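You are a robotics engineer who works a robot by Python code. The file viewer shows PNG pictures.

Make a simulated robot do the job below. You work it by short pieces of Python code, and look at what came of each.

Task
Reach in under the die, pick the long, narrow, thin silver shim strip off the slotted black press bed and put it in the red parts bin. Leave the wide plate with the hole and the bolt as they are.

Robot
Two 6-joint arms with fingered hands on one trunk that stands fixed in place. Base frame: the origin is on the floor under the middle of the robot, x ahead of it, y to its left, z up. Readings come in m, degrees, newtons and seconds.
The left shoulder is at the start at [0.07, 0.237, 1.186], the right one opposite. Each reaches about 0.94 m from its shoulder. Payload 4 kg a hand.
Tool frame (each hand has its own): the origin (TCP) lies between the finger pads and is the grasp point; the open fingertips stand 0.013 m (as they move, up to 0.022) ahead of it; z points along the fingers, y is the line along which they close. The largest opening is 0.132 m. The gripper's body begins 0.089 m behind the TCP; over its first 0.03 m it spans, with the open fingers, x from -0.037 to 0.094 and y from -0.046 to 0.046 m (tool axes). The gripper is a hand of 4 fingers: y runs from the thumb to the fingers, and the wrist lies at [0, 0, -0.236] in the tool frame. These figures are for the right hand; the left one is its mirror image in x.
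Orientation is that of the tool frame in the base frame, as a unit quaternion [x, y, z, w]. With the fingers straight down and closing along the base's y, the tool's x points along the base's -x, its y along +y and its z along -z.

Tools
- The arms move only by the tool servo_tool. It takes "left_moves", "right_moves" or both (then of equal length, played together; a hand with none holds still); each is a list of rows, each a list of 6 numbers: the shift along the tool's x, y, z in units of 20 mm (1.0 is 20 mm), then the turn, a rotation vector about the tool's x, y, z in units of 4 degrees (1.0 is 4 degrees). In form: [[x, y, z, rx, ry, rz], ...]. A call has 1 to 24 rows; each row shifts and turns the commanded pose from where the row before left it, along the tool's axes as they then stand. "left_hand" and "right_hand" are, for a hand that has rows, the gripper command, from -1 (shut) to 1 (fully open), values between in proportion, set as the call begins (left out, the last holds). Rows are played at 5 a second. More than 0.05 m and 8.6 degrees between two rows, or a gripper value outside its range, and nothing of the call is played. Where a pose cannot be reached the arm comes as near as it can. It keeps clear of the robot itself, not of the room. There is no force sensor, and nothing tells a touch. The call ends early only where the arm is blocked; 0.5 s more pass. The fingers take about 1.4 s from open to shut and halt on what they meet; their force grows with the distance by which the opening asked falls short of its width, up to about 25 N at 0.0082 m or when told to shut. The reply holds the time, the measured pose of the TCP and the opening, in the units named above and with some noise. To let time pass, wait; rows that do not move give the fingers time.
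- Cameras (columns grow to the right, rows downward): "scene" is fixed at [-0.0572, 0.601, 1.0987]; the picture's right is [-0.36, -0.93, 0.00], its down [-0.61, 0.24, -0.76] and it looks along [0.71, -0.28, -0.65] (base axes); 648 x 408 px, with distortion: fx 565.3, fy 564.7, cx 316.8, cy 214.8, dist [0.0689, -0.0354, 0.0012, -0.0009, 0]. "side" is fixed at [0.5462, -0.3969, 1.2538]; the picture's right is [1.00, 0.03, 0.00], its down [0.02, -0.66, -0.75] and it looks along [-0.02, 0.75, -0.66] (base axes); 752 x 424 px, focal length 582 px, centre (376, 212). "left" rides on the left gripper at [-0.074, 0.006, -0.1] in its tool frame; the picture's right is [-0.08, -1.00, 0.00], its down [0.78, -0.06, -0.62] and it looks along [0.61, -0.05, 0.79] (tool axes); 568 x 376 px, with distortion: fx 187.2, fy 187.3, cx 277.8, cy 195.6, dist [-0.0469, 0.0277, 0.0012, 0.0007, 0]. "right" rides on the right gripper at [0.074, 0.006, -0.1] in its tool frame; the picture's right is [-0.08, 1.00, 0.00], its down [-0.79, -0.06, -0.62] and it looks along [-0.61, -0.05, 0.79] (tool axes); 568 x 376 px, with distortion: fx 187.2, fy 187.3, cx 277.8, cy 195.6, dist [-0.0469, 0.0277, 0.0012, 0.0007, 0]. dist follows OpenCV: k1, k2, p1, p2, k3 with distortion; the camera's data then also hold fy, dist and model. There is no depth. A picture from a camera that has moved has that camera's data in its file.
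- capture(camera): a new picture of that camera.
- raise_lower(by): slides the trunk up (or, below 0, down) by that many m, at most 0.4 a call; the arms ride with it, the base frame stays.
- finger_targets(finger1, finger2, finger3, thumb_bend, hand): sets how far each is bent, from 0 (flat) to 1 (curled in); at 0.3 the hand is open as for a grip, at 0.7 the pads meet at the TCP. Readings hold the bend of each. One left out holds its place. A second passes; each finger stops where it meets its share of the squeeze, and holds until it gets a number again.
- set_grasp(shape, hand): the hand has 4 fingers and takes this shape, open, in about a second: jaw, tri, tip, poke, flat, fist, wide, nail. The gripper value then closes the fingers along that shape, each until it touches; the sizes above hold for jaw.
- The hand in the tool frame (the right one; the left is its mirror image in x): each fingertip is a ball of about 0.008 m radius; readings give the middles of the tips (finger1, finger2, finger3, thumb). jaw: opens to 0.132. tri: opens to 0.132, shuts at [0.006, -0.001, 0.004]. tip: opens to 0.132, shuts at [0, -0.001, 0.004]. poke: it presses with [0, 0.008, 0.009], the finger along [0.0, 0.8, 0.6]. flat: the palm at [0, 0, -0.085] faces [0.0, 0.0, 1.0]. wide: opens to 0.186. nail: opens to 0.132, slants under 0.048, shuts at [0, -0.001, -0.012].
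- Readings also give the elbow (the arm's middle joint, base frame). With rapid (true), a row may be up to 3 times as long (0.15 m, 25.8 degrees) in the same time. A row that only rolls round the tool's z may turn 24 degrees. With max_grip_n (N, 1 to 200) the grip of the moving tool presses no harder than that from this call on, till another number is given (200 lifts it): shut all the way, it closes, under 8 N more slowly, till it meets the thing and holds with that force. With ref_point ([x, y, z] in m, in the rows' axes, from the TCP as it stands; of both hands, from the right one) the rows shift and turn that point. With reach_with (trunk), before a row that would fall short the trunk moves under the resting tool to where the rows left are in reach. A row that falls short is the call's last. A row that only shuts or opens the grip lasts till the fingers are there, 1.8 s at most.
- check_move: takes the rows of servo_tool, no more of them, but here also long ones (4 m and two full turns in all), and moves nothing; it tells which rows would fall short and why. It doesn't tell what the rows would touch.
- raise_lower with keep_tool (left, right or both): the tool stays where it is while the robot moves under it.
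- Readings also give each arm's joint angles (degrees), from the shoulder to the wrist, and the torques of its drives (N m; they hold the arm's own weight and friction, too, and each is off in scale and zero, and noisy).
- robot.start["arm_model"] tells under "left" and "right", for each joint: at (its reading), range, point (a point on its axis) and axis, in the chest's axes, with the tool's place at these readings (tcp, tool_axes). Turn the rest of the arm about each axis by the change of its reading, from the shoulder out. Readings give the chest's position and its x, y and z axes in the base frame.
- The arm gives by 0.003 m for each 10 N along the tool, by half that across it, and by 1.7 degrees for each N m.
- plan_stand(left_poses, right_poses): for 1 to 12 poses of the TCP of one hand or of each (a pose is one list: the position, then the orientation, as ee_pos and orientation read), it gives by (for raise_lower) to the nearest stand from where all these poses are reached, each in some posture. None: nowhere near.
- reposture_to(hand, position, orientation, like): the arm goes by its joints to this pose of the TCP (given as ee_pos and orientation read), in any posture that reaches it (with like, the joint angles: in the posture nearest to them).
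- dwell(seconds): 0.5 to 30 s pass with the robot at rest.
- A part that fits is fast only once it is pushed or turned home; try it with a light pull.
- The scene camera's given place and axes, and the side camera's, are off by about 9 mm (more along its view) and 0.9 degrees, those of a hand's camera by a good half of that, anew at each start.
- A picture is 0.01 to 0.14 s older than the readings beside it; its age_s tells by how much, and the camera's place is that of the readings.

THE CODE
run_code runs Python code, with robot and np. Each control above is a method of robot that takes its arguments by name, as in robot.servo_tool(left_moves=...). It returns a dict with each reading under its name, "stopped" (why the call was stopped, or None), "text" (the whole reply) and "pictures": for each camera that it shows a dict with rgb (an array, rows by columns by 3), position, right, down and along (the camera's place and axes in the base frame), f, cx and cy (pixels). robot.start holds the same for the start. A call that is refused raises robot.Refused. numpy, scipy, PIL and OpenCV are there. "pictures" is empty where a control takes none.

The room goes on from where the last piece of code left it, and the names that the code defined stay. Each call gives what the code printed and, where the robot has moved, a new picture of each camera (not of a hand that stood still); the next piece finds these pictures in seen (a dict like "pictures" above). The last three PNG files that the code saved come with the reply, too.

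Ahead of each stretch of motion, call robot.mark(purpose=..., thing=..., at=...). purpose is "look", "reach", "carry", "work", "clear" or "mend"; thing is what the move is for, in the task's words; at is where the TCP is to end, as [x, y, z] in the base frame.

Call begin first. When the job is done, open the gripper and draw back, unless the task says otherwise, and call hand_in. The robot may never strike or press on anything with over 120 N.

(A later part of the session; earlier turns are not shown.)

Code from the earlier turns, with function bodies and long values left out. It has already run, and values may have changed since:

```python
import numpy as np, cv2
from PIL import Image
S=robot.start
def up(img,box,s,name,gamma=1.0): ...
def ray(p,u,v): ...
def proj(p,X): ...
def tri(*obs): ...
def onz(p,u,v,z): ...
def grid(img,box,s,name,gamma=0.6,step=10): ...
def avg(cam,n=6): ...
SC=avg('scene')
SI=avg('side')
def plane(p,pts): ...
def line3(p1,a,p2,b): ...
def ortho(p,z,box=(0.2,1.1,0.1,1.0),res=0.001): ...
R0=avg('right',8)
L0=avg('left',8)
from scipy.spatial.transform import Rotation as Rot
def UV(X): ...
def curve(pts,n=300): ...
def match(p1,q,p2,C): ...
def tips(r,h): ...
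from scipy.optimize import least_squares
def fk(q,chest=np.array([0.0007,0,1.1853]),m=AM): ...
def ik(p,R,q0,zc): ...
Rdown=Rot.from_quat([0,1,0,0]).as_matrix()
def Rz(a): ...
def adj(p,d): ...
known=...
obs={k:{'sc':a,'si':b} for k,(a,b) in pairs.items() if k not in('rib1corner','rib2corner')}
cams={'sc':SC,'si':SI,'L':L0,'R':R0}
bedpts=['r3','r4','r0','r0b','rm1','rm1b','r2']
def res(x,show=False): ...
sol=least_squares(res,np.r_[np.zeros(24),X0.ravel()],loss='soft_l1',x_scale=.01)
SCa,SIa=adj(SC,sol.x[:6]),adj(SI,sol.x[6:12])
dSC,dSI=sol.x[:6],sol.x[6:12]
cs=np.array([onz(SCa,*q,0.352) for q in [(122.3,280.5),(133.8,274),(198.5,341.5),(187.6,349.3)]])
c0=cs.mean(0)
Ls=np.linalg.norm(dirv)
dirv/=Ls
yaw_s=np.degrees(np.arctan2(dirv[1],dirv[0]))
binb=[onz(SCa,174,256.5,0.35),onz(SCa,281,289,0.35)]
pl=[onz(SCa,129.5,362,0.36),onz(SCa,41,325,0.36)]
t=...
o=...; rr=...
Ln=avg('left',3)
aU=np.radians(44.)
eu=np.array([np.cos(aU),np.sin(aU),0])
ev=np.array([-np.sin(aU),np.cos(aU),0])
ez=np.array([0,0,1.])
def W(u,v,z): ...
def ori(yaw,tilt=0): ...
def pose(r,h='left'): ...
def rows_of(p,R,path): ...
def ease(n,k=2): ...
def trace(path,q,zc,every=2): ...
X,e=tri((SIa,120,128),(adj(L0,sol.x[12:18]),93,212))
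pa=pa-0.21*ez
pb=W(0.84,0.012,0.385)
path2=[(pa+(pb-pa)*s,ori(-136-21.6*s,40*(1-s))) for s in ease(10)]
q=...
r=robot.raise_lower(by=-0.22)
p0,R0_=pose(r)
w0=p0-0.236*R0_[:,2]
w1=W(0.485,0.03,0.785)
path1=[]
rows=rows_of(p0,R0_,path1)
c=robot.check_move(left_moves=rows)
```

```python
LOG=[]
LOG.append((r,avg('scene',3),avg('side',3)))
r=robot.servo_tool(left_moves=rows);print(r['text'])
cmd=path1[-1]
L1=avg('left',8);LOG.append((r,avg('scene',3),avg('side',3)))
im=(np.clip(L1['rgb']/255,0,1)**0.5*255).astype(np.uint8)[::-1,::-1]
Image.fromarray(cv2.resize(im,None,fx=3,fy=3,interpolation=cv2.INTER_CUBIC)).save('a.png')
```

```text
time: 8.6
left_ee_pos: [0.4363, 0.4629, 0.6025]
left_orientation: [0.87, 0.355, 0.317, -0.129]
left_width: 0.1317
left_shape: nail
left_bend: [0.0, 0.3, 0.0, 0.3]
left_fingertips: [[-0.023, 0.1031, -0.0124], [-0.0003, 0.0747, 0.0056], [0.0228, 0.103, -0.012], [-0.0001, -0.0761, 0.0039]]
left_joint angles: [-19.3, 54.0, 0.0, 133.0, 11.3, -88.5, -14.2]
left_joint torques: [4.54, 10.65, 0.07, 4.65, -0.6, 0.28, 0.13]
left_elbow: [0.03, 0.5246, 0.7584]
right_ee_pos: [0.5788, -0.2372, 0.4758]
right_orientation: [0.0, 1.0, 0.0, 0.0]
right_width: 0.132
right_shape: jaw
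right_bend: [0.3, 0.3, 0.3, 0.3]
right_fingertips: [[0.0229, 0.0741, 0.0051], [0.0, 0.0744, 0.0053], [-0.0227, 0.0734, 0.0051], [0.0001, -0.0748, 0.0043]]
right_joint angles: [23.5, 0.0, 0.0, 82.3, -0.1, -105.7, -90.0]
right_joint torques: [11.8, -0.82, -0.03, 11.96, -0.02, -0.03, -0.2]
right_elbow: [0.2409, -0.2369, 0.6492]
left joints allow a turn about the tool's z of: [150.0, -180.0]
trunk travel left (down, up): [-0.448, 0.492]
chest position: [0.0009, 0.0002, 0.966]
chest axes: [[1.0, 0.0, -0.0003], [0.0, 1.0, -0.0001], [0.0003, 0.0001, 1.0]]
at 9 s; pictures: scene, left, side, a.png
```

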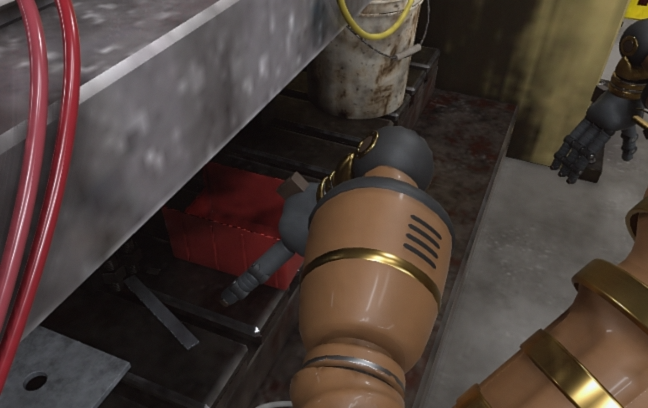

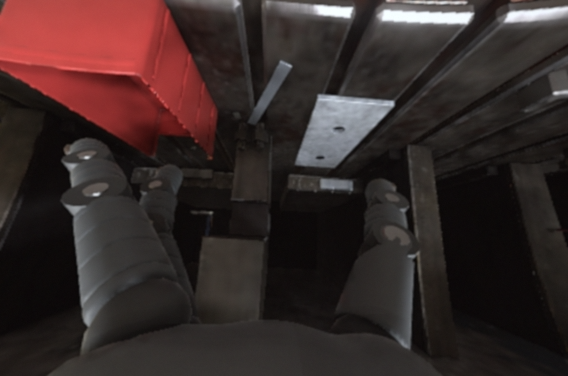

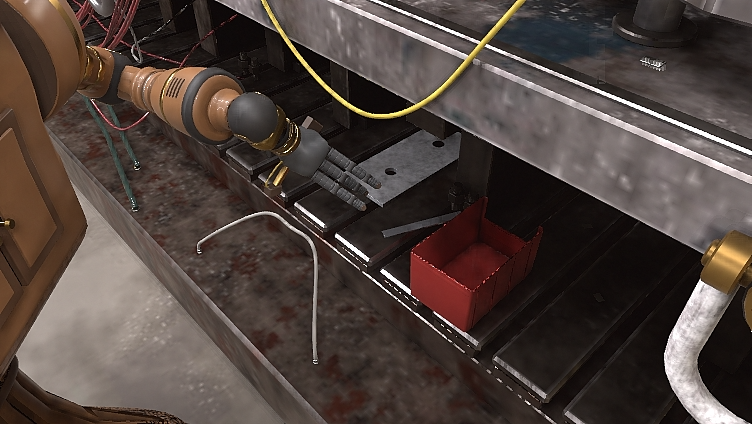

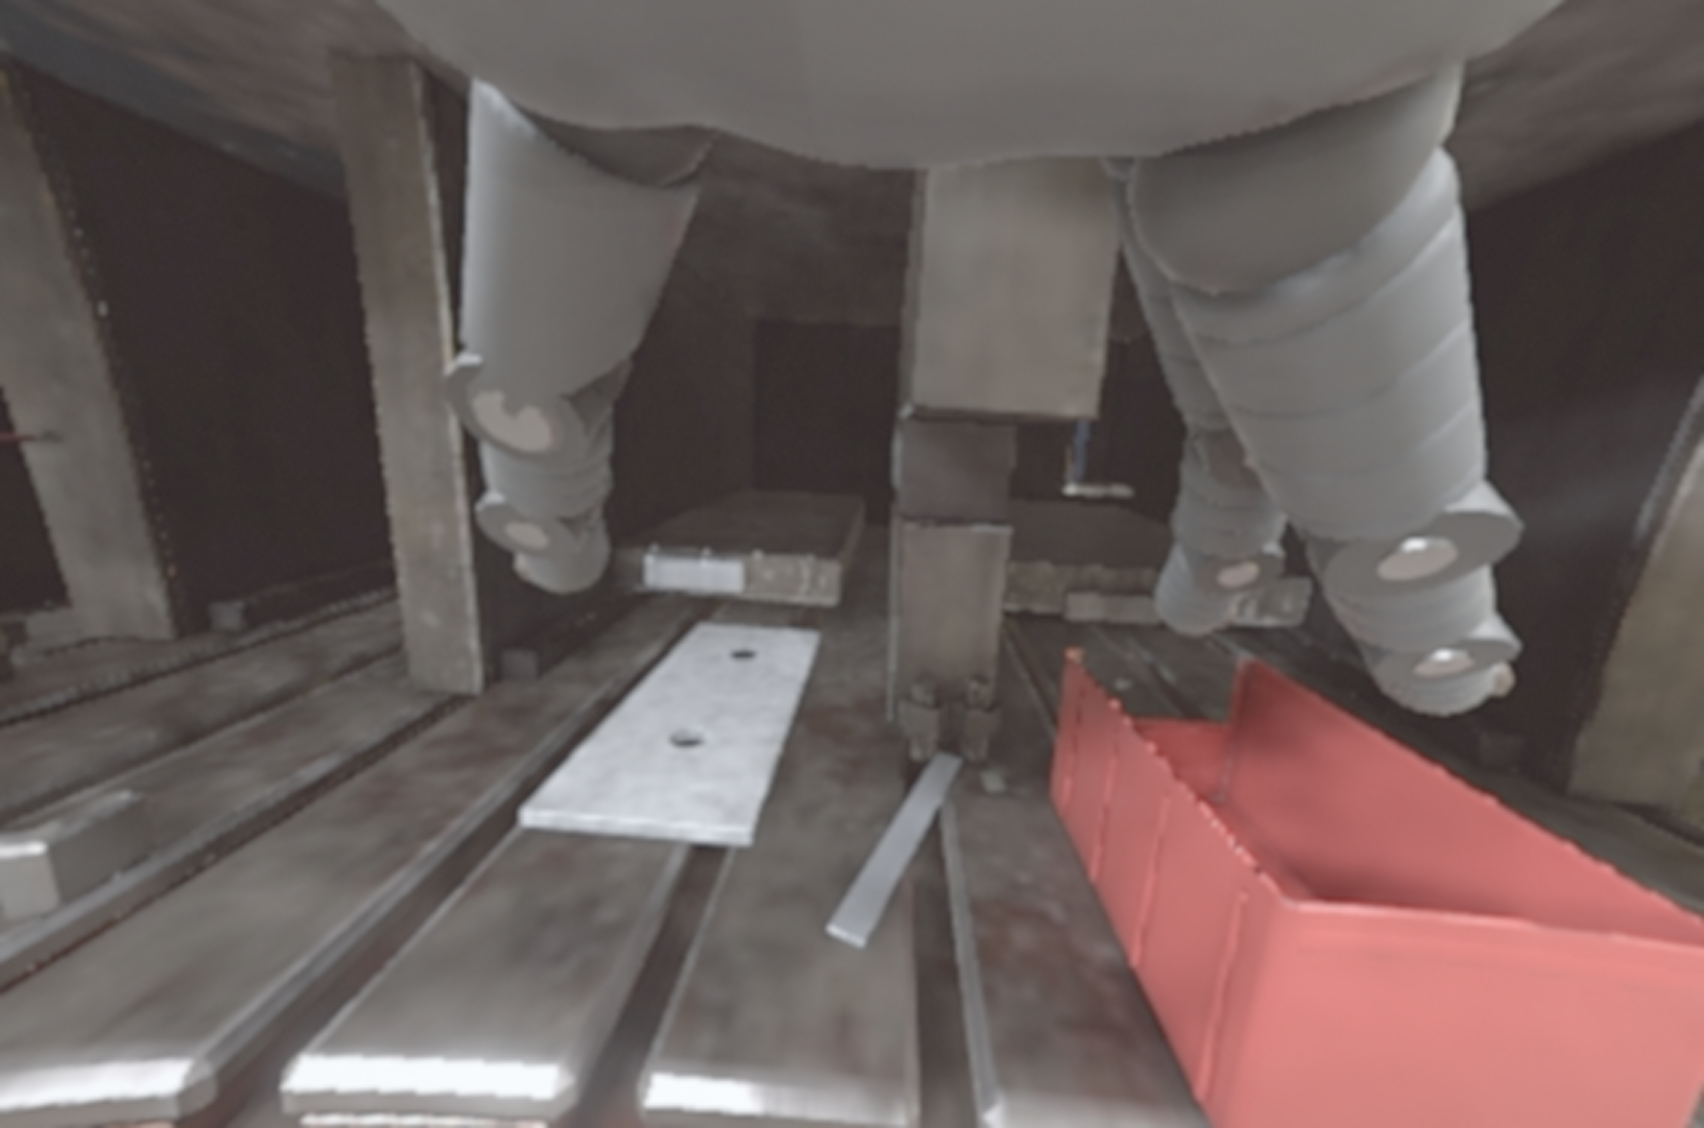

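```python
def un(x,y,s=3): return (567-(x-(s-1)/2)/s,375-(y-(s-1)/2)/s)
L1a=L1
for nm,a,b in [('blkL',un(908,405),(405.5,120)),('blkR',un(1098,415),(443,138)),('stripA',un(827,932),(380.7,230.7)),('stripB',un(863,945),(384.2,237)),
   ('platec',un(752,833),(382.3,203.5)),('plate2',un(523,812),(339,175)),('hole',un(686,739),(390,171)),('hole2',un(742,654),(438,143.5)),('platefar',un(820,631),(459,132)),('bin_nl',un(1288,903),(410.5,249.5)),('bin_fl',un(1075,652),(486,196.5)),('bin_fr',un(1248,661),(541,226)),('postB',un(483,694),(348,128))]:
    X,e=tri((L1a,*a),(SIa,*b));print(nm,X,UV(X),round(e[0],4))
print(UV(L1['position']))
grid(L1['rgb'],(160,100,340,340),6,'a.png',0.45,10)
```

```text
blkL [0.5654 0.5796 0.6413] [0.8093 0.0242 0.6413] 0.0005
blkR [0.6348 0.5135 0.6431] [ 0.8134 -0.0716  0.6431] 0.0022
stripA [0.5181 0.5687 0.3561] [0.7678 0.0492 0.3561] 0.0003
stripB [0.5268 0.5485 0.357 ] [0.76   0.0286 0.357 ] 0.0013
platec [0.5197 0.6506 0.3665] [0.8258 0.107  0.3665] 0.0003
plate2 [0.4096 0.7534 0.3705] [0.818  0.2574 0.3705] 0.0004
hole [0.5362 0.7846 0.362 ] [0.9308 0.1919 0.362 ] 0.0004
hole2 [0.6638 0.913  0.3609] [1.1117 0.1956 0.3609] 0.001
platefar [0.7135 0.8483 0.4178] [1.1025 0.1146 0.4178] 0.0188
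bin_nl [0.5785 0.3911 0.4747] [ 0.6879 -0.1205  0.4747] 0.0004
bin_fl [0.7397 0.5565 0.4711] [ 0.9186 -0.1135  0.4711] 0.0002
bin_fr [0.8383 0.4664 0.4707] [ 0.927  -0.2469  0.4707] 0.0012
postB [0.4178 0.9835 0.3569] [0.9837 0.4172 0.3569] 0.0022
[0.5159 0.0241 0.6316]
at 9 s; pictures: a.png
```

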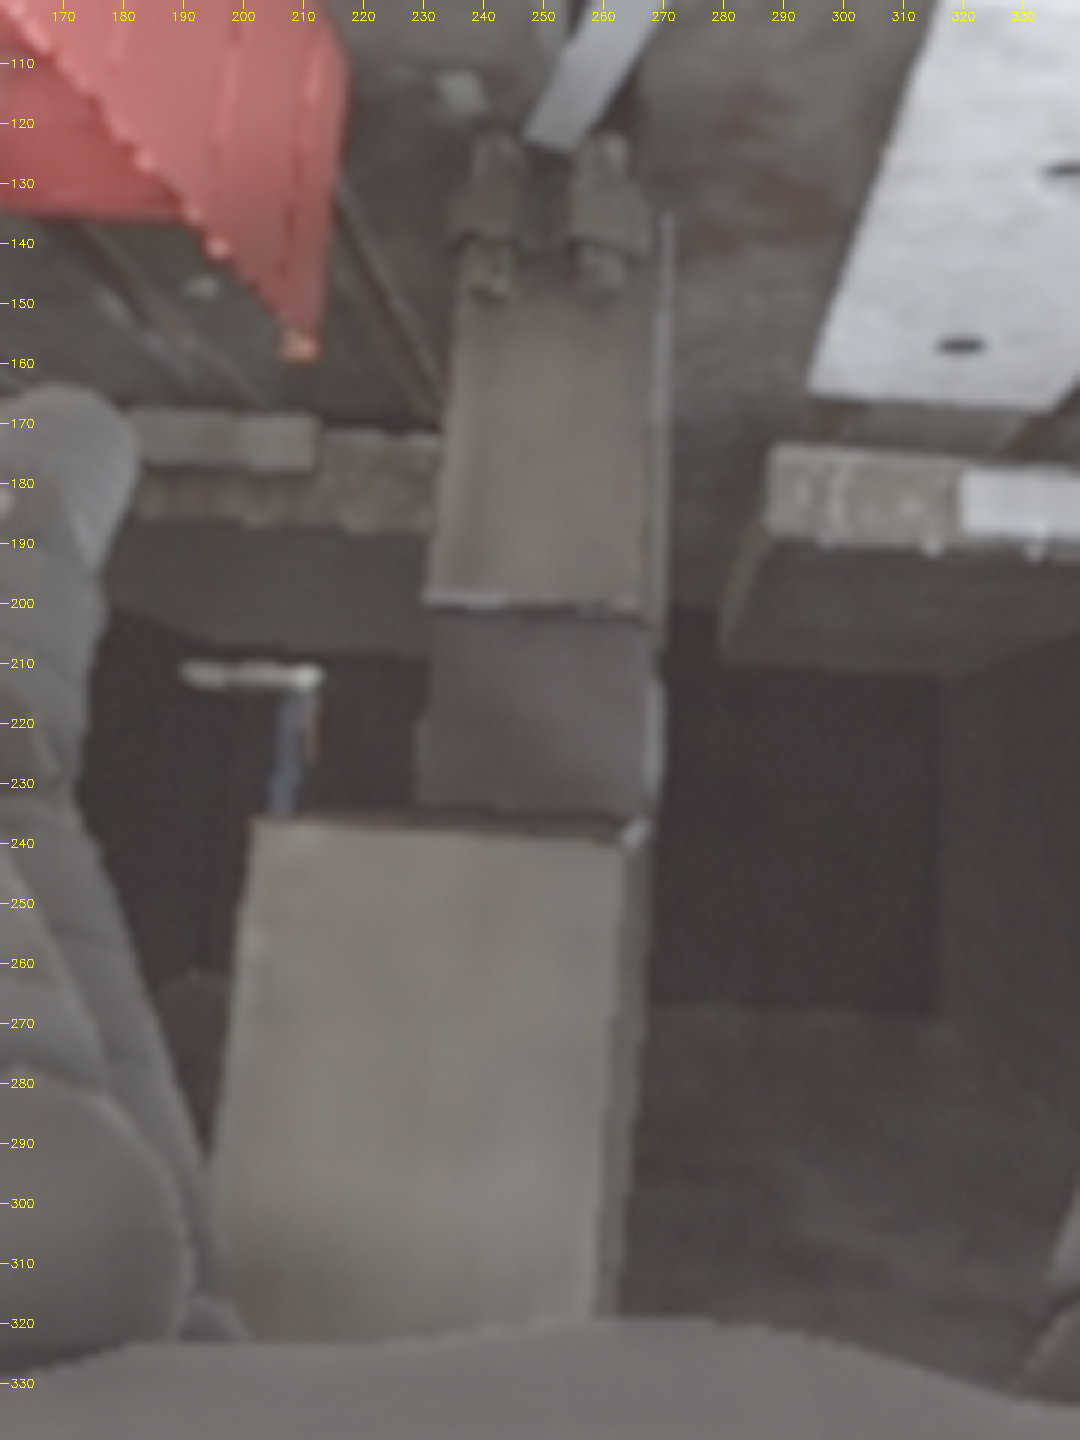

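```python
r1=r
r=robot.raise_lower(by=-0.165);print(r['stopped'],r['left_ee_pos'],r['left_orientation'],r['chest position'])
L2=avg('left',8);r2=r;LOG.append((r,avg('scene',4),avg('side',4)))
im=(np.clip(L2['rgb']/255,0,1)**0.5*255).astype(np.uint8)[::-1,::-1]
Image.fromarray(cv2.resize(im,None,fx=3,fy=3,interpolation=cv2.INTER_CUBIC)).save('a.png')
def wristview(r,p,d,name,s=6,h=70,rad=(0.04,)):
    pa=adj(p,d);P_,R=pose(r);w=P_-0.236*R[:,2];c=proj(pa,w)[0];dist=(w-pa['position'])@pa['along']
    x0,y0=int(c[0]-h),int(c[1]-h);x0=max(x0,0);y0=max(y0,0)
    im=(np.clip(p['rgb'][y0:y0+2*h,x0:x0+2*h]/255,0,1)**0.6*255).astype(np.uint8)
    im=np.ascontiguousarray(cv2.resize(im,None,fx=s,fy=s,interpolation=cv2.INTER_CUBIC))
    v=w-pa['position'];v/=np.linalg.norm(v);a=np.cross(v,ez);a/=np.linalg.norm(a);b=np.cross(v,a)
    for rr in rad:
        for t in np.linspace(0,2*np.pi,40):
            q=proj(pa,w+rr*(np.cos(t)*a+np.sin(t)*b))[0]
            cv2.circle(im,(int((q[0]-x0+.5)*s),int((q[1]-y0+.5)*s)),1,(0,255,0),-1)
    return im
Image.fromarray(np.hstack([wristview(LOG[0][0],LOG[0][2],dSI,''),wristview(LOG[1][0],LOG[1][2],dSI,'')])).save('b.png')
Image.fromarray(np.hstack([wristview(LOG[0][0],LOG[0][1],dSC,''),wristview(LOG[1][0],LOG[1][1],dSC,'')])).save('c.png')
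```

```text
None [0.4361, 0.4643, 0.4366] [0.872, 0.351, 0.318, -0.127] [0.0003, 0.0009, 0.8023]
at 11 s; pictures: scene, right, left, side, a.png, b.png, c.png
```

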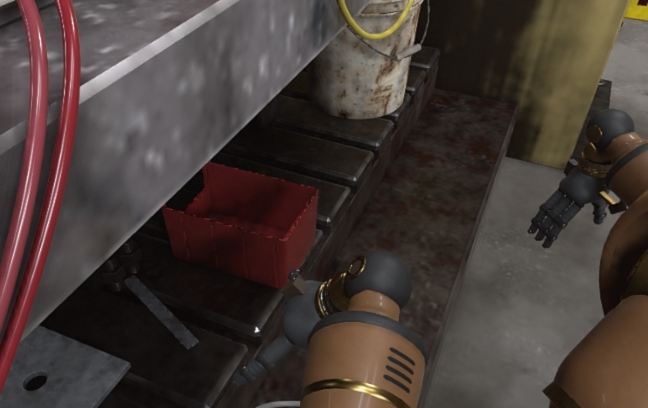

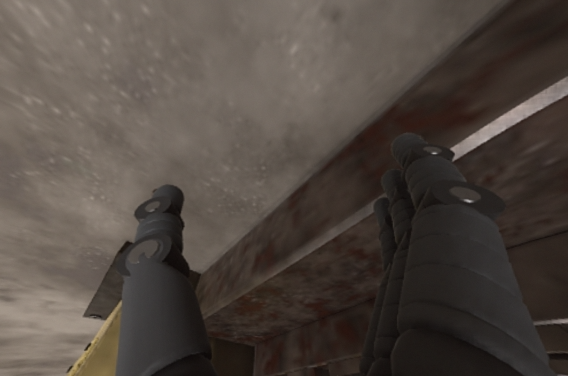

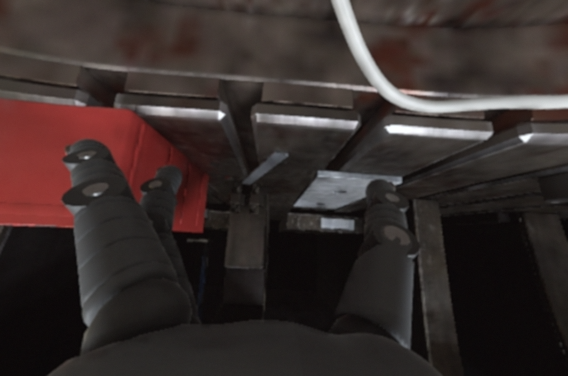

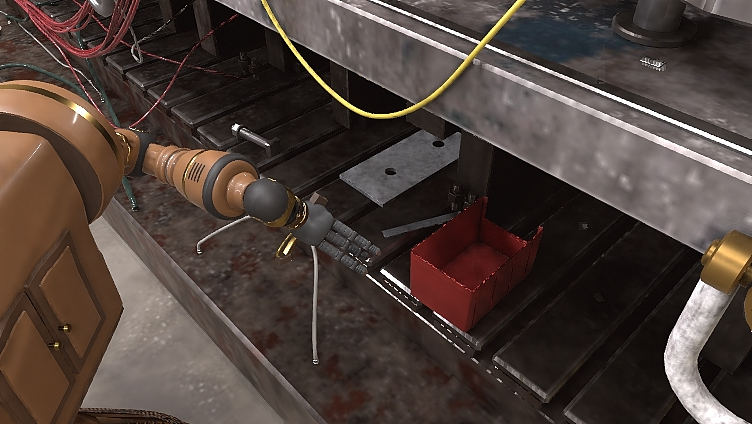

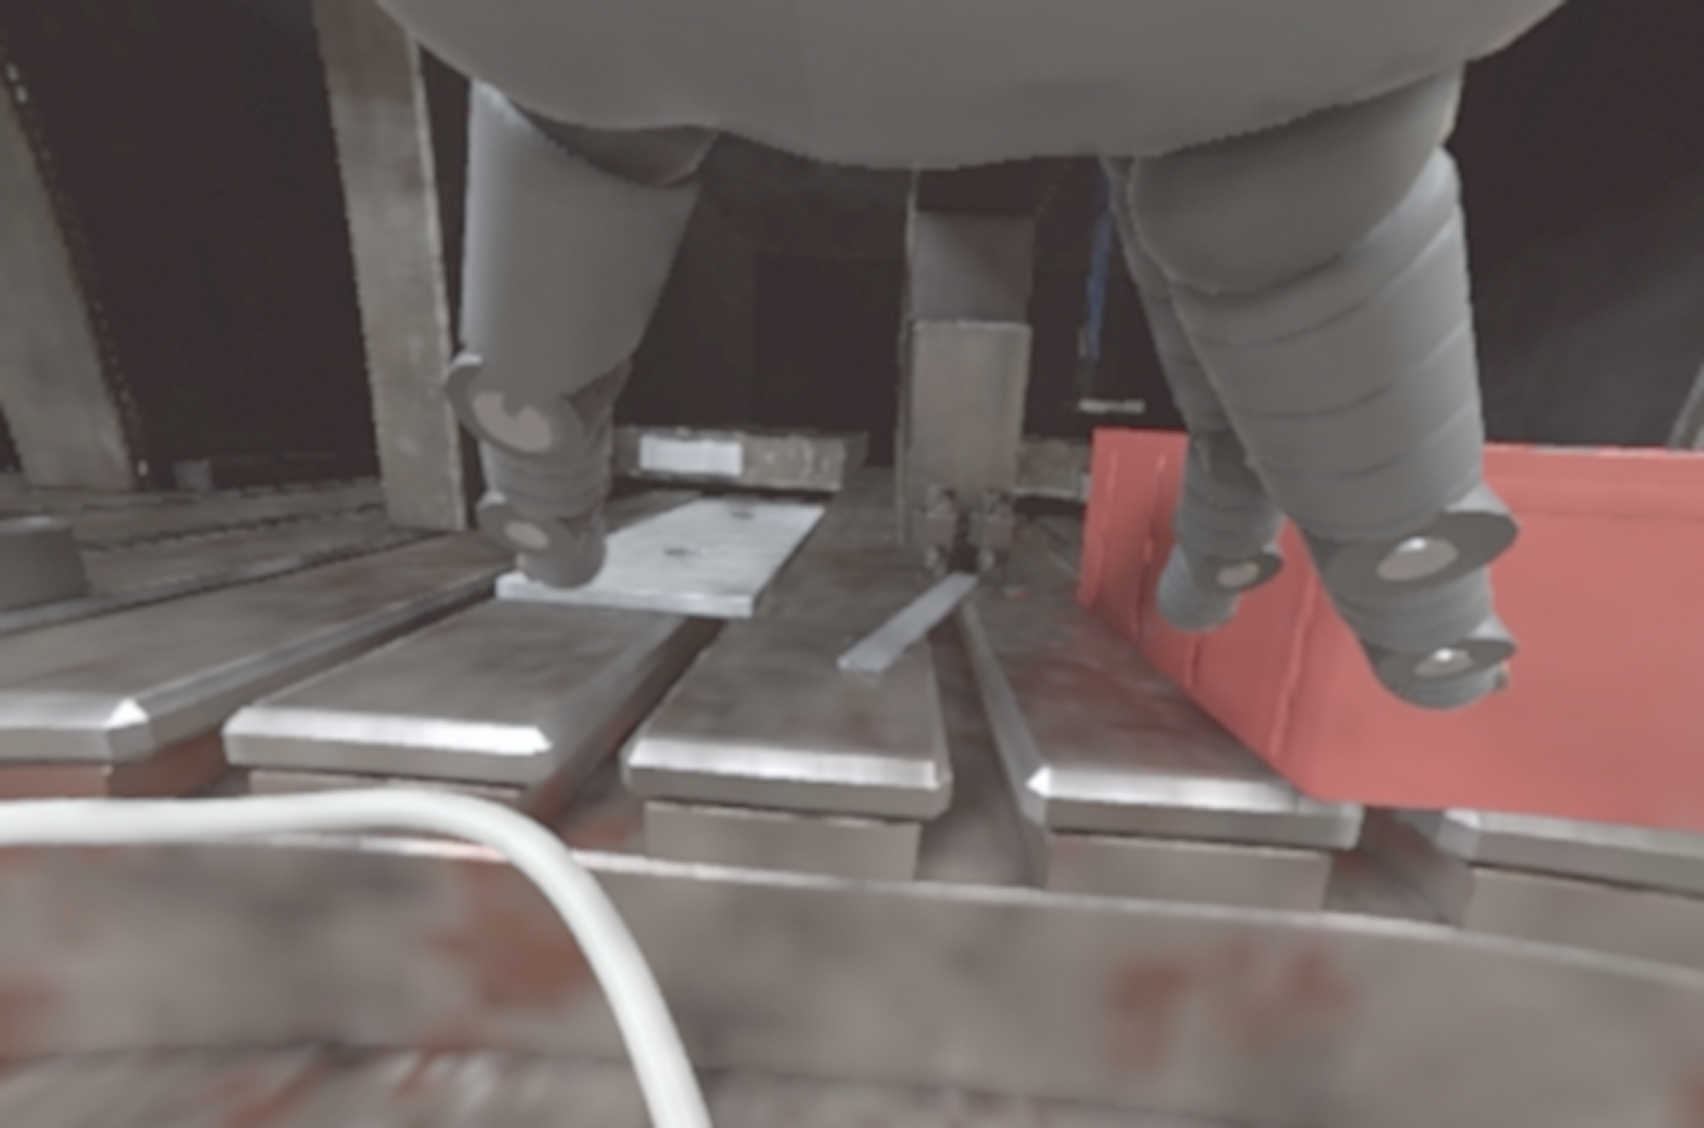

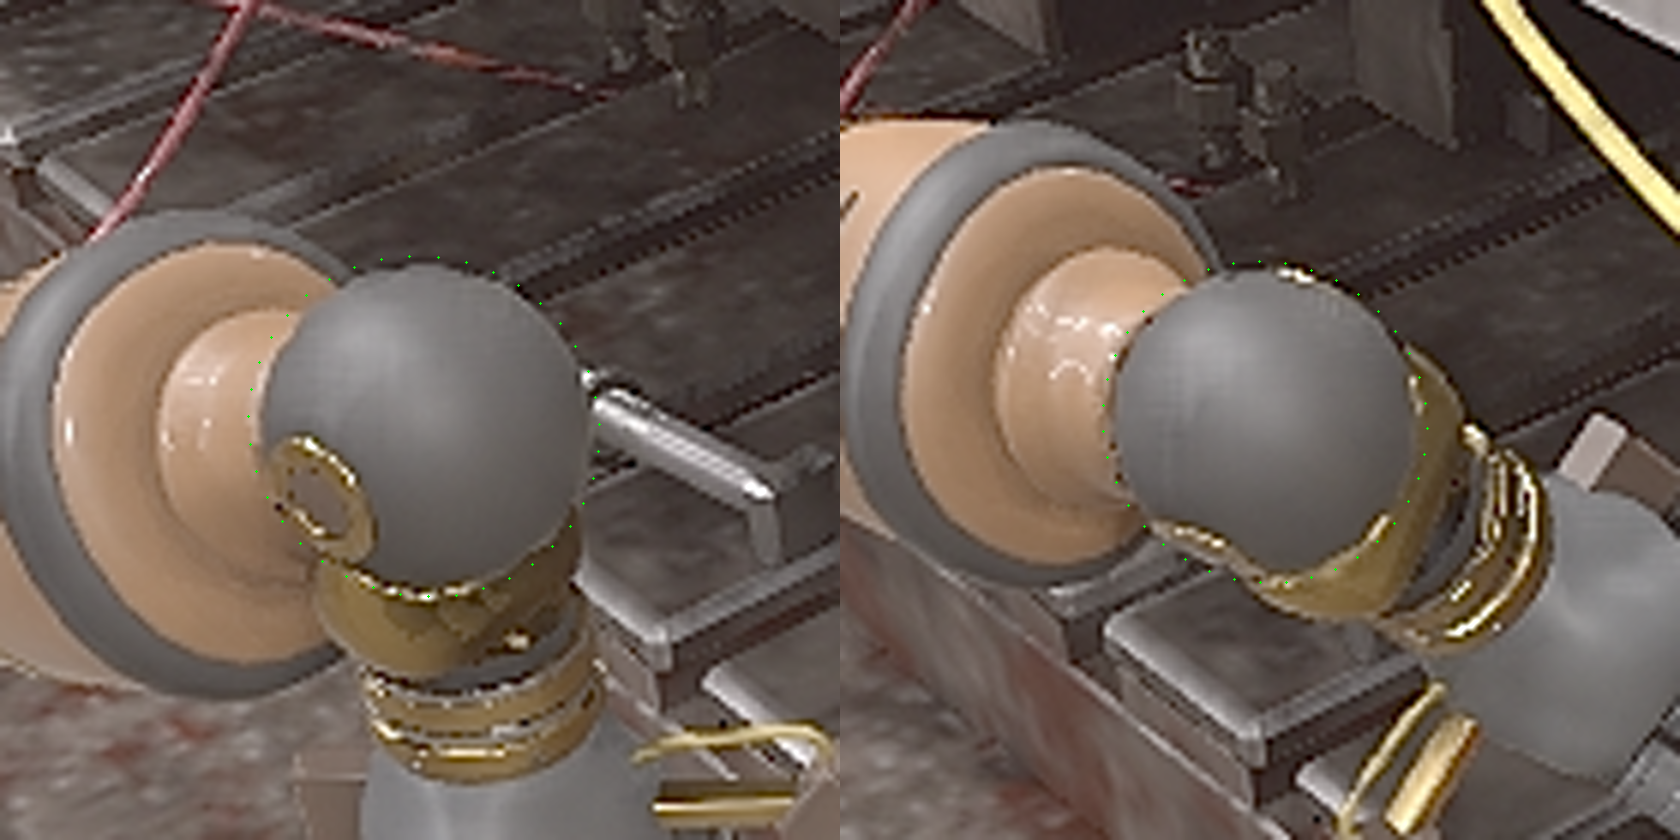

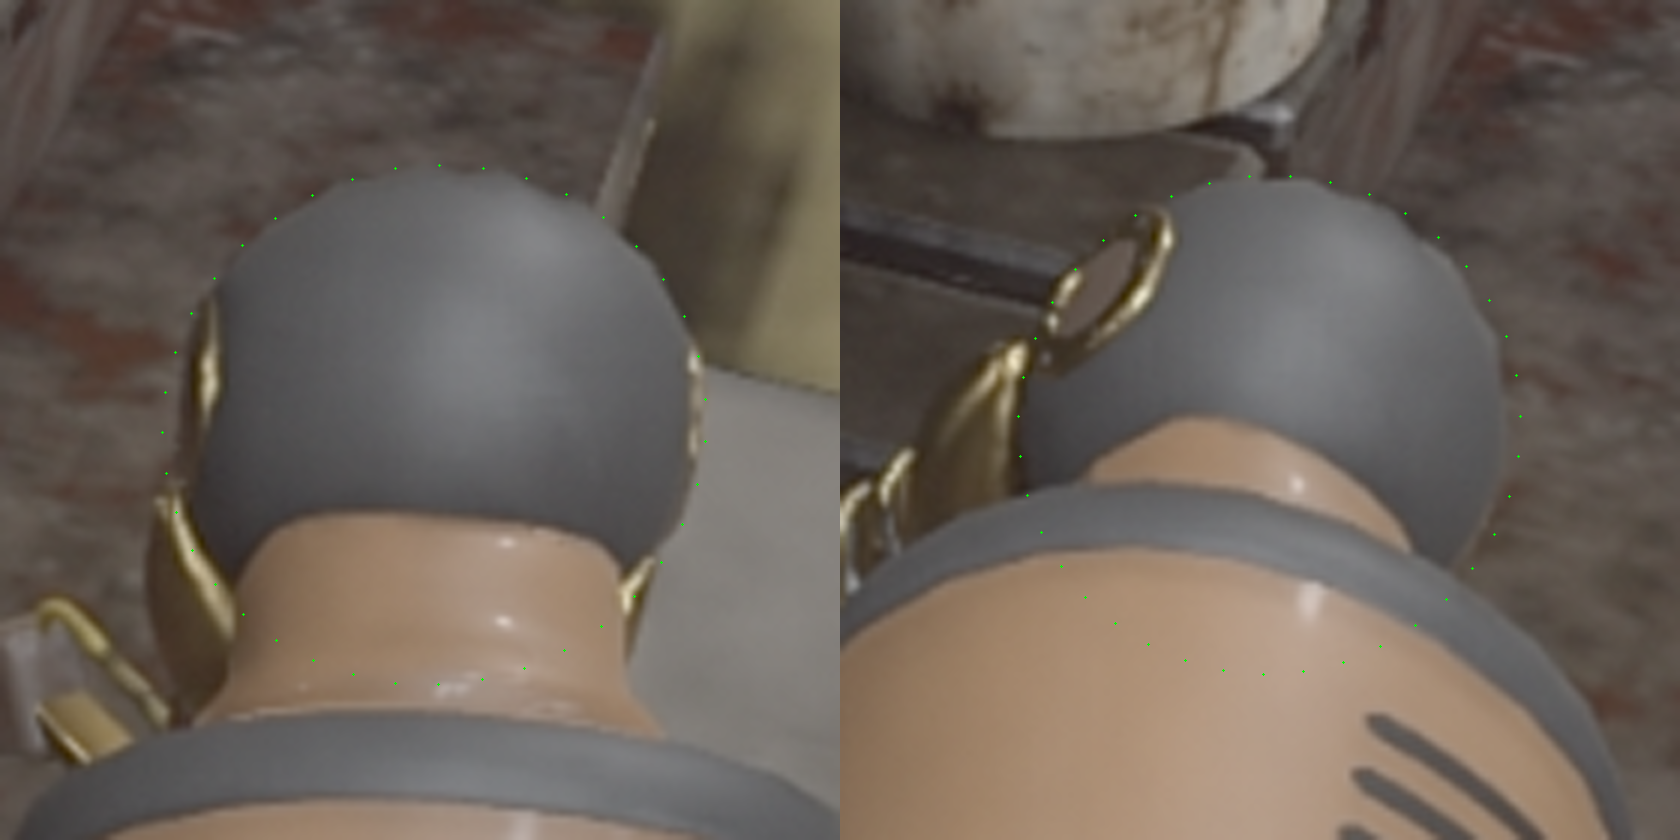

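```python
grid(L1['rgb'],(235,50,305,135),12,'a.png',0.55,5)
grid(L2['rgb'],(230,140,300,200),14,'b.png',0.55,5)
grid(SI['rgb'],(395,90,470,150),14,'c.png',0.45,5)
```

```text
at 11 s; pictures: a.png, b.png, c.png
```

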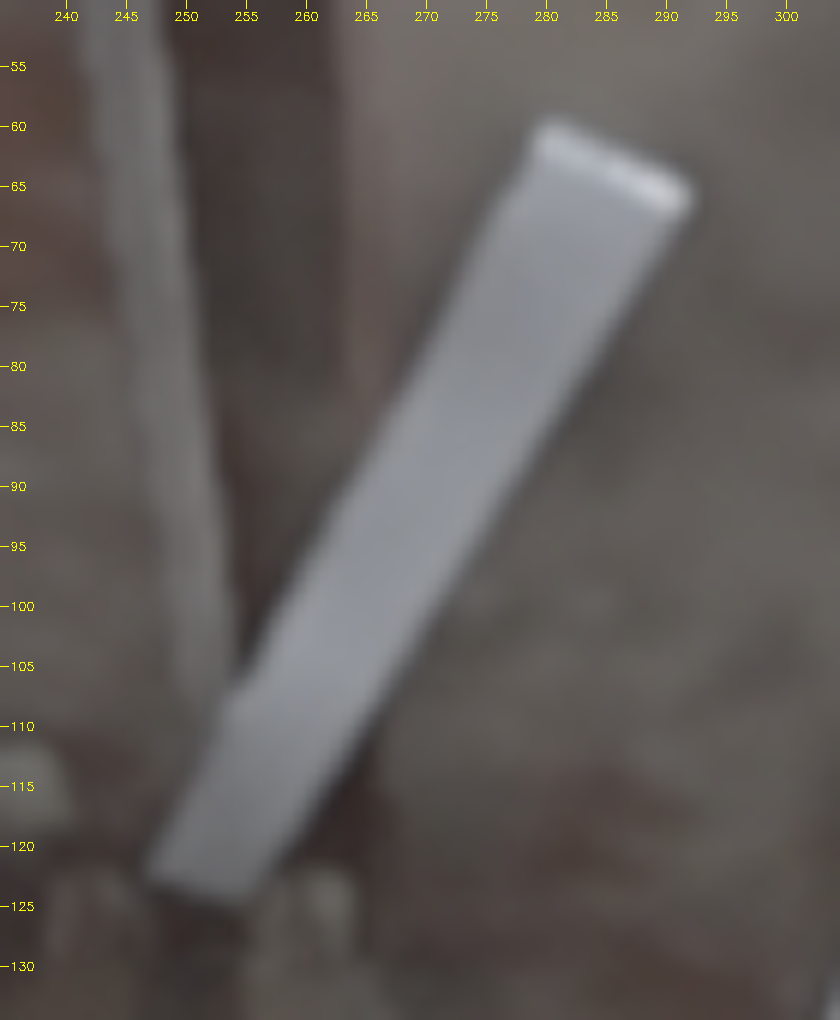

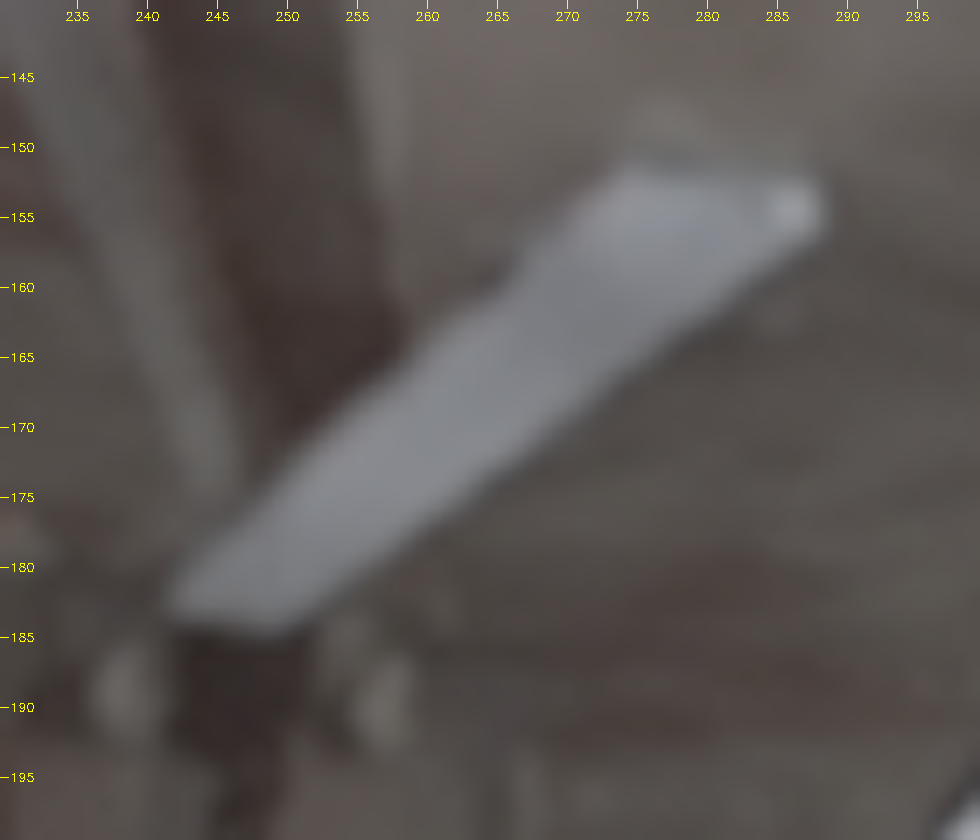

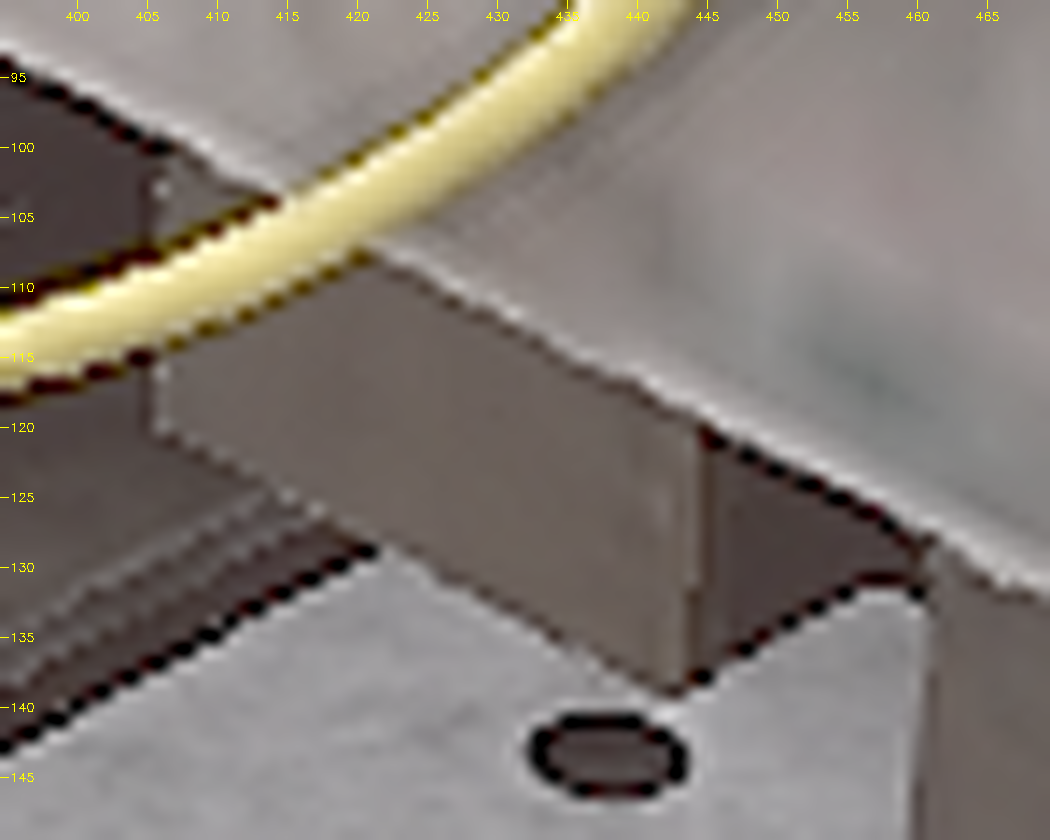

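```python
def adjh(p,r_,d):
    P_,R=pose(r_);return adj(p,np.r_[R@d[:3],R@d[3:]])
def wr(r_):
    P_,R=pose(r_);return P_-0.236*R[:,2]
known2=list(known)
# wrist ball centres (from the overlays)
for (rr,c,d,off) in [(LOG[0][0],'si',dSI,(-0.2,0.3)),(LOG[1][0],'si',dSI,(-0.3,0.2)),(LOG[0][0],'sc',dSC,(1.0,0.2)),(LOG[1][0],'sc',dSC,(-1.0,-0.4))]:
    known2.append((c,wr(rr),proj(adj(cams[c],d),wr(rr))[0]+off))
obs2={k:dict(v) for k,v in obs.items()}
obs2['stripA'].update(L1=(291.8,66.3),L2=(288.5,155.8));obs2['stripB'].update(L1=(279,61.5),L2=(273.5,153.8))
obs2['stripC']={'sc':(122.3,280.5),'L1':(255.3,125),'L2':(250,185)}
obs2['stripD']={'sc':(133.8,274),'L1':(246.3,122.8),'L2':(241,183.3)}
obs2['platecorner'].update(L1=un(752,830),L2=un(752,601));obs2['hole'].update(L1=un(686,739),L2=un(680,552))
obs2['hole2']={'si':(438,143.3),'L1':(319.7,157),'L2':un(742,514)}
obs2['plate2']={'si':(339,175),'L1':un(523,810),'L2':un(498,583)}
obs2['bin_nl'].update(L1=un(1288,903));obs2['bin_fl'].update(L1=(209.5,158.5),L2=un(1102,430))
obs2['bin_fr']={'si':(541,226),'L1':un(1248,661)}
obs2['blkL']={'si':(405.8,120.3),'L1':(264.5,239.5)};obs2['blkR']={'si':(442.7,138.8),'L1':(202,236)}
hand={'L':(L0,S),'L1':(L1,r1),'L2':(L2,r2)}
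def solve(obs2,known2,hand,show=True):
    def C_of(x):
        C={'sc':adj(SC,x[:6]),'si':adj(SI,x[6:12]),'R':adj(R0,x[18:24])}
        for k,(p,rr) in hand.items(): C[k]=adjh(p,rr,x[12:18])
        return C
    ks=list(obs2);x0=np.r_[dSC,dSI,np.zeros(12)];C=C_of(x0)
    X0=np.array([tri(*[(C[c],*q) for c,q in obs2[k].items()])[0] for k in ks])
    def res(x,show=False):
        C=C_of(x);X=x[24:].reshape(-1,3);r=[]
        for i in range(4):
            s=1 if i<2 else .6
            r+=list(x[6*i:6*i+3]/(.006*s))+list(x[6*i+3:6*i+6]/(np.radians(.55)*s))
        for c,P3,q in known2:
            e=proj(C[c],P3)[0]-q;r+=list(e/1.2)
            if show: print('known',c,e.round(1))
        for k,P3 in zip(ks,X):
            es={c:proj(C[c],P3)[0]-q for c,q in obs2[k].items()}
            for e in es.values(): r+=list(e/0.8)
            if show: print(k,UV(P3),{c:e.round(1).tolist() for c,e in es.items()})
        for grp,sg in((bedpts,.002),(['stripA','stripB','stripC','stripD'],.0005),(['blkL','blkR'],.001)):
            z=np.array([X[ks.index(k)][2] for k in grp]);r+=list((z-z.mean())/sg)
        return np.array(r)
    s=least_squares(res,np.r_[x0,X0.ravel()],loss='soft_l1',x_scale=.01)
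    if show: res(s.x,True);print(s.x[:24].reshape(4,6))
    return s.x,dict(zip(ks,s.x[24:].reshape(-1,3))),C_of(s.x)
xs,PT,CC=solve(obs2,known2,hand)
near=(PT['stripA']+PT['stripB'])/2;far=(PT['stripC']+PT['stripD'])/2
print(near,far,np.linalg.norm(far-near),np.degrees(np.arctan2(*(far-near)[1::-1])),np.linalg.norm(PT['stripA']-PT['stripB']),np.linalg.norm(PT['stripC']-PT['stripD']))
```

```text
known sc [0.3 0.1]
known sc [-0.8  0.5]
known sc [ 0.4 -0.7]
known si [-0.2  0.7]
known si [0.1 0.2]
known si [-0.4 -0.1]
known si [-0.4 -1. ]
known si [ 0.2 -0.2]
known si [ 0.2 -0. ]
known sc [-0.5 -0.4]
known sc [0.9 0.3]
stripA [0.7708 0.0508 0.3536] {'sc': [-0.1, -0.2], 'si': [-0.2, 0.0], 'L1': [-0.2, -0.2], 'L2': [0.2, 0.2]}
stripB [0.7644 0.0293 0.3537] {'sc': [0.3, -1.2], 'si': [0.7, -0.2], 'L1': [0.3, -0.1], 'L2': [1.0, -0.7]}
platecorner [0.833  0.1106 0.3596] {'sc': [-0.0, 0.1], 'si': [0.5, 0.6], 'L1': [-0.2, -0.3], 'L2': [0.6, 0.7]}
hole [0.9353 0.1941 0.3594] {'sc': [0.2, 0.9], 'si': [0.0, -0.1], 'L1': [-0.9, 0.6], 'L2': [-0.1, 0.2]}
bin_nl [ 0.6873 -0.122   0.4762] {'sc': [-0.5, 1.3], 'si': [-0.2, 0.2], 'L1': [-0.5, 0.4]}
bin_nr [ 0.6975 -0.2686  0.4751] {'sc': [0.0, 0.0], 'si': [0.0, -0.0]}
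bin_fl [ 0.9192 -0.1133  0.4727] {'sc': [-0.1, -2.1], 'si': [-0.5, 0.0], 'L1': [-0.4, -0.5], 'L2': [0.6, -0.3]}
stud1 [ 0.9589 -0.0045  0.3456] {'sc': [0.1, 0.1], 'si': [0.1, -0.2]}
bin_br [ 0.7065 -0.2618  0.3486] {'si': [0.5, 0.3], 'R': [0.2, -0.4]}
cableend [0.49   0.4323 0.1977] {'si': [0.5, 0.1], 'L': [-0.0, 1.2]}
cableend2 [ 0.5015 -0.0427  0.212 ] {'si': [0.1, -0.0], 'L': [0.0, 0.1]}
r3 [ 0.6977 -0.2963  0.3484] {'si': [-0.7, 0.4], 'R': [-0.2, 0.1], 'sc': [-0.8, -0.1]}
r4 [ 0.701  -0.3375  0.3464] {'si': [0.1, -0.7], 'R': [-0.1, 0.5], 'sc': [0.7, 0.3]}
r0 [0.6915 0.1555 0.3469] {'si': [0.1, -0.3], 'L': [0.2, -0.0]}
r0b [0.6881 0.2642 0.3469] {'si': [-0.2, -0.3], 'L': [0.2, -0.2]}
rm1 [0.6873 0.3078 0.3475] {'si': [-0.0, 0.6], 'L': [-0.3, 0.1]}
rm1b [0.6854 0.4138 0.3471] {'si': [-0.5, -0.1], 'L': [0.0, -0.5]}
r2 [ 0.695  -0.0326  0.3469] {'si': [0.3, -0.4], 'sc': [0.3, 0.2]}
stripC [ 0.9581 -0.0219  0.3537] {'sc': [-0.1, -0.0], 'L1': [-0.7, -0.3], 'L2': [0.5, 0.1]}
stripD [ 0.9504 -0.0435  0.3537] {'sc': [-0.0, -0.2], 'L1': [-0.1, -0.5], 'L2': [0.3, 0.3]}
hole2 [1.1156 0.1966 0.3594] {'si': [-0.0, 0.1], 'L1': [-0.5, 0.4], 'L2': [0.5, -0.2]}
plate2 [0.8306 0.2707 0.3575] {'si': [0.1, -0.2], 'L1': [-0.4, -0.2], 'L2': [0.4, 0.0]}
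bin_fr [ 0.927  -0.2483  0.4741] {'si': [-0.1, 0.5], 'L1': [0.1, 0.5]}
blkL [0.812  0.0264 0.6424] {'si': [-0.3, -1.0], 'L1': [-0.4, -0.1]}
blkR [ 0.8146 -0.0703  0.6433] {'si': [0.1, 0.4], 'L1': [0.2, -0.1]}
[[-0.0006 -0.0101  0.0007 -0.0182  0.0007  0.003 ]
 [-0.0093  0.0016  0.0022  0.0016 -0.0014 -0.0006]
 [-0.0018 -0.0036 -0.0049 -0.0074 -0.0001 -0.0059]
 [ 0.0011 -0.0004  0.0008  0.0006 -0.0017 -0.0012]]
[0.5243 0.562  0.3537] [0.7091 0.6394 0.3537] 0.20032676213533762 22.706255124861134 0.022440368517206565 0.022855688911883283
at 11 s; pictures: none, as the robot has not moved
```

```python
from scipy.spatial.transform import Slerp
sd=(far-near);sd[2]=0;sd/=np.linalg.norm(sd);yawB=np.degrees(np.arctan2(sd[1],sd[0]))-180
def oriT(yaw,t): return Rz(yaw)@Rdown@Rot.from_euler('y',t,degrees=True).as_matrix()
def blk_clear(p,R):
    w=UV(p-0.236*R[:,2]);lo=np.array([0.812,-0.072,0.6425]);hi=np.array([1.1,0.027,0.9])
    return np.linalg.norm(w-np.clip(w,lo,hi))-0.038
def seg(p0,R0,p1,R1,ss):
    sl=Slerp([0,1],Rot.from_matrix([R0,R1]));return [(p0+(p1-p0)*s,sl(min(s,1)).as_matrix()) for s in ss]
p0,R0_=pose(r)
ph=near+0.035*sd;ph[2]=0.372;Rh=oriT(yawB,10)
path=seg(p0,R0_,ph,Rh,ease(8))
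trace(path,r['left_joint angles'],0.802,1);print([round(blk_clear(*x),3) for x in path])
rows=rows_of(p0,R0_,path)
c=robot.check_move(left_moves=rows);print(c['text'])
if 'every row is in reach' in c['text']:
    r=robot.servo_tool(left_moves=rows,left_hand=0.034/0.132*2-1);print(r['text']);cmd=path[-1];print(cmd[0],Rot.from_matrix(cmd[1]).as_quat())
    L3=avg('left',8);r3=r;LOG.append((r,avg('scene',4),avg('side',4)))
    grid(L3['rgb'],(130,0,430,300),4,'a.png',0.5,20)
    grid(LOG[-1][1]['rgb'],(60,180,340,408),5,'b.png',0.5,20)
    grid(LOG[-1][2]['rgb'],(300,80,500,280),6,'c.png',0.5,20)
```

```text
0 [-19.  57.   0. 131.  15. -85. -14.] 0.0 tcp [0.645 0.031 0.433] elb [0.4  0.36 0.61] wr [0.498 0.034 0.618]
1 [-17.  60.   0. 126.  22. -82. -18.] 0.0 tcp [0.664 0.03  0.426] elb [0.41 0.36 0.62] wr [0.527 0.037 0.619]
2 [-12.  60.   0. 119.  30. -80. -27.] 0.0 tcp [0.691 0.03  0.415] elb [0.42 0.35 0.62] wr [0.573 0.041 0.62 ]
3 [ -6.  57.   0. 110.  36. -80. -39.] 0.0 tcp [0.718 0.029 0.404] elb [0.43 0.33 0.6 ] wr [0.619 0.043 0.618]
4 [  2.  53.   0. 101.  40. -83. -52.] 0.0 tcp [0.746 0.029 0.394] elb [0.44 0.3  0.59] wr [0.666 0.044 0.616]
5 [ 10.  48.   0.  90.  41. -87. -64.] 0.0 tcp [0.773 0.028 0.383] elb [0.45 0.26 0.57] wr [0.713 0.044 0.611]
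6 [ 16.  45.   0.  82.  40. -89. -73.] 0.0 tcp [0.791 0.028 0.376] elb [0.46 0.24 0.57] wr [0.745 0.043 0.607]
7 [ 19.  44.   0.  77.  39. -90. -77.] 0.0 tcp [0.8   0.027 0.372] elb [0.47 0.22 0.57] wr [0.762 0.043 0.605]
[np.float64(0.276), np.float64(0.247), np.float64(0.202), np.float64(0.157), np.float64(0.111), np.float64(0.066), np.float64(0.039), np.float64(0.027)]
every row is in reach
left fingertips at the last pose, as now bent (base frame): [[0.573, 0.47, 0.381], [0.586, 0.507, 0.368], [0.615, 0.488, 0.389], [0.527, 0.645, 0.369]]
time: 13.2
left_ee_pos: [0.5545, 0.5737, 0.3736]
left_orientation: [0.976, 0.199, 0.085, -0.017]
left_width: 0.0341
left_shape: nail
left_bend: [0.0, 0.64, 0.0, 0.44]
left_fingertips: [[-0.023, 0.1031, -0.0124], [0.0002, 0.0249, -0.0106], [0.0228, 0.103, -0.012], [0.0, -0.0294, -0.0117]]
left_joint angles: [19.1, 44.0, 0.0, 77.6, 39.4, -90.4, -76.0]
left_joint torques: [13.93, 13.09, 0.05, 5.71, 0.01, 0.3, 0.06]
left_elbow: [0.1866, 0.4858, 0.569]
right_ee_pos: [0.5797, -0.2362, 0.3107]
right_orientation: [0.0, 1.0, 0.0, 0.0]
right_width: 0.132
right_shape: jaw
right_bend: [0.3, 0.3, 0.3, 0.3]
right_fingertips: [[0.0229, 0.0741, 0.0051], [0.0, 0.0744, 0.0053], [-0.0227, 0.0734, 0.0051], [0.0001, -0.0748, 0.0043]]
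right_joint angles: [23.4, 0.0, 0.0, 82.1, 0.0, -105.5, -90.0]
right_joint torques: [11.77, -1.23, -0.04, 11.7, -0.04, -0.08, -0.16]
right_elbow: [0.2436, -0.2409, 0.4869]
left joints allow a turn about the tool's z of: [90.0, -240.0]
trunk travel left (down, up): [-0.283, 0.657]
chest position: [0.0002, 0.0009, 0.8022]
chest axes: [[1.0, 0.0, -0.0002], [0.0, 1.0, -0.0001], [0.0002, 0.0001, 1.0]]
[0.5566 0.5755 0.372 ] [ 0.9767  0.1961  0.0855 -0.0172]
at 13 s; pictures: scene, left, side, a.png, b.png, c.png
```

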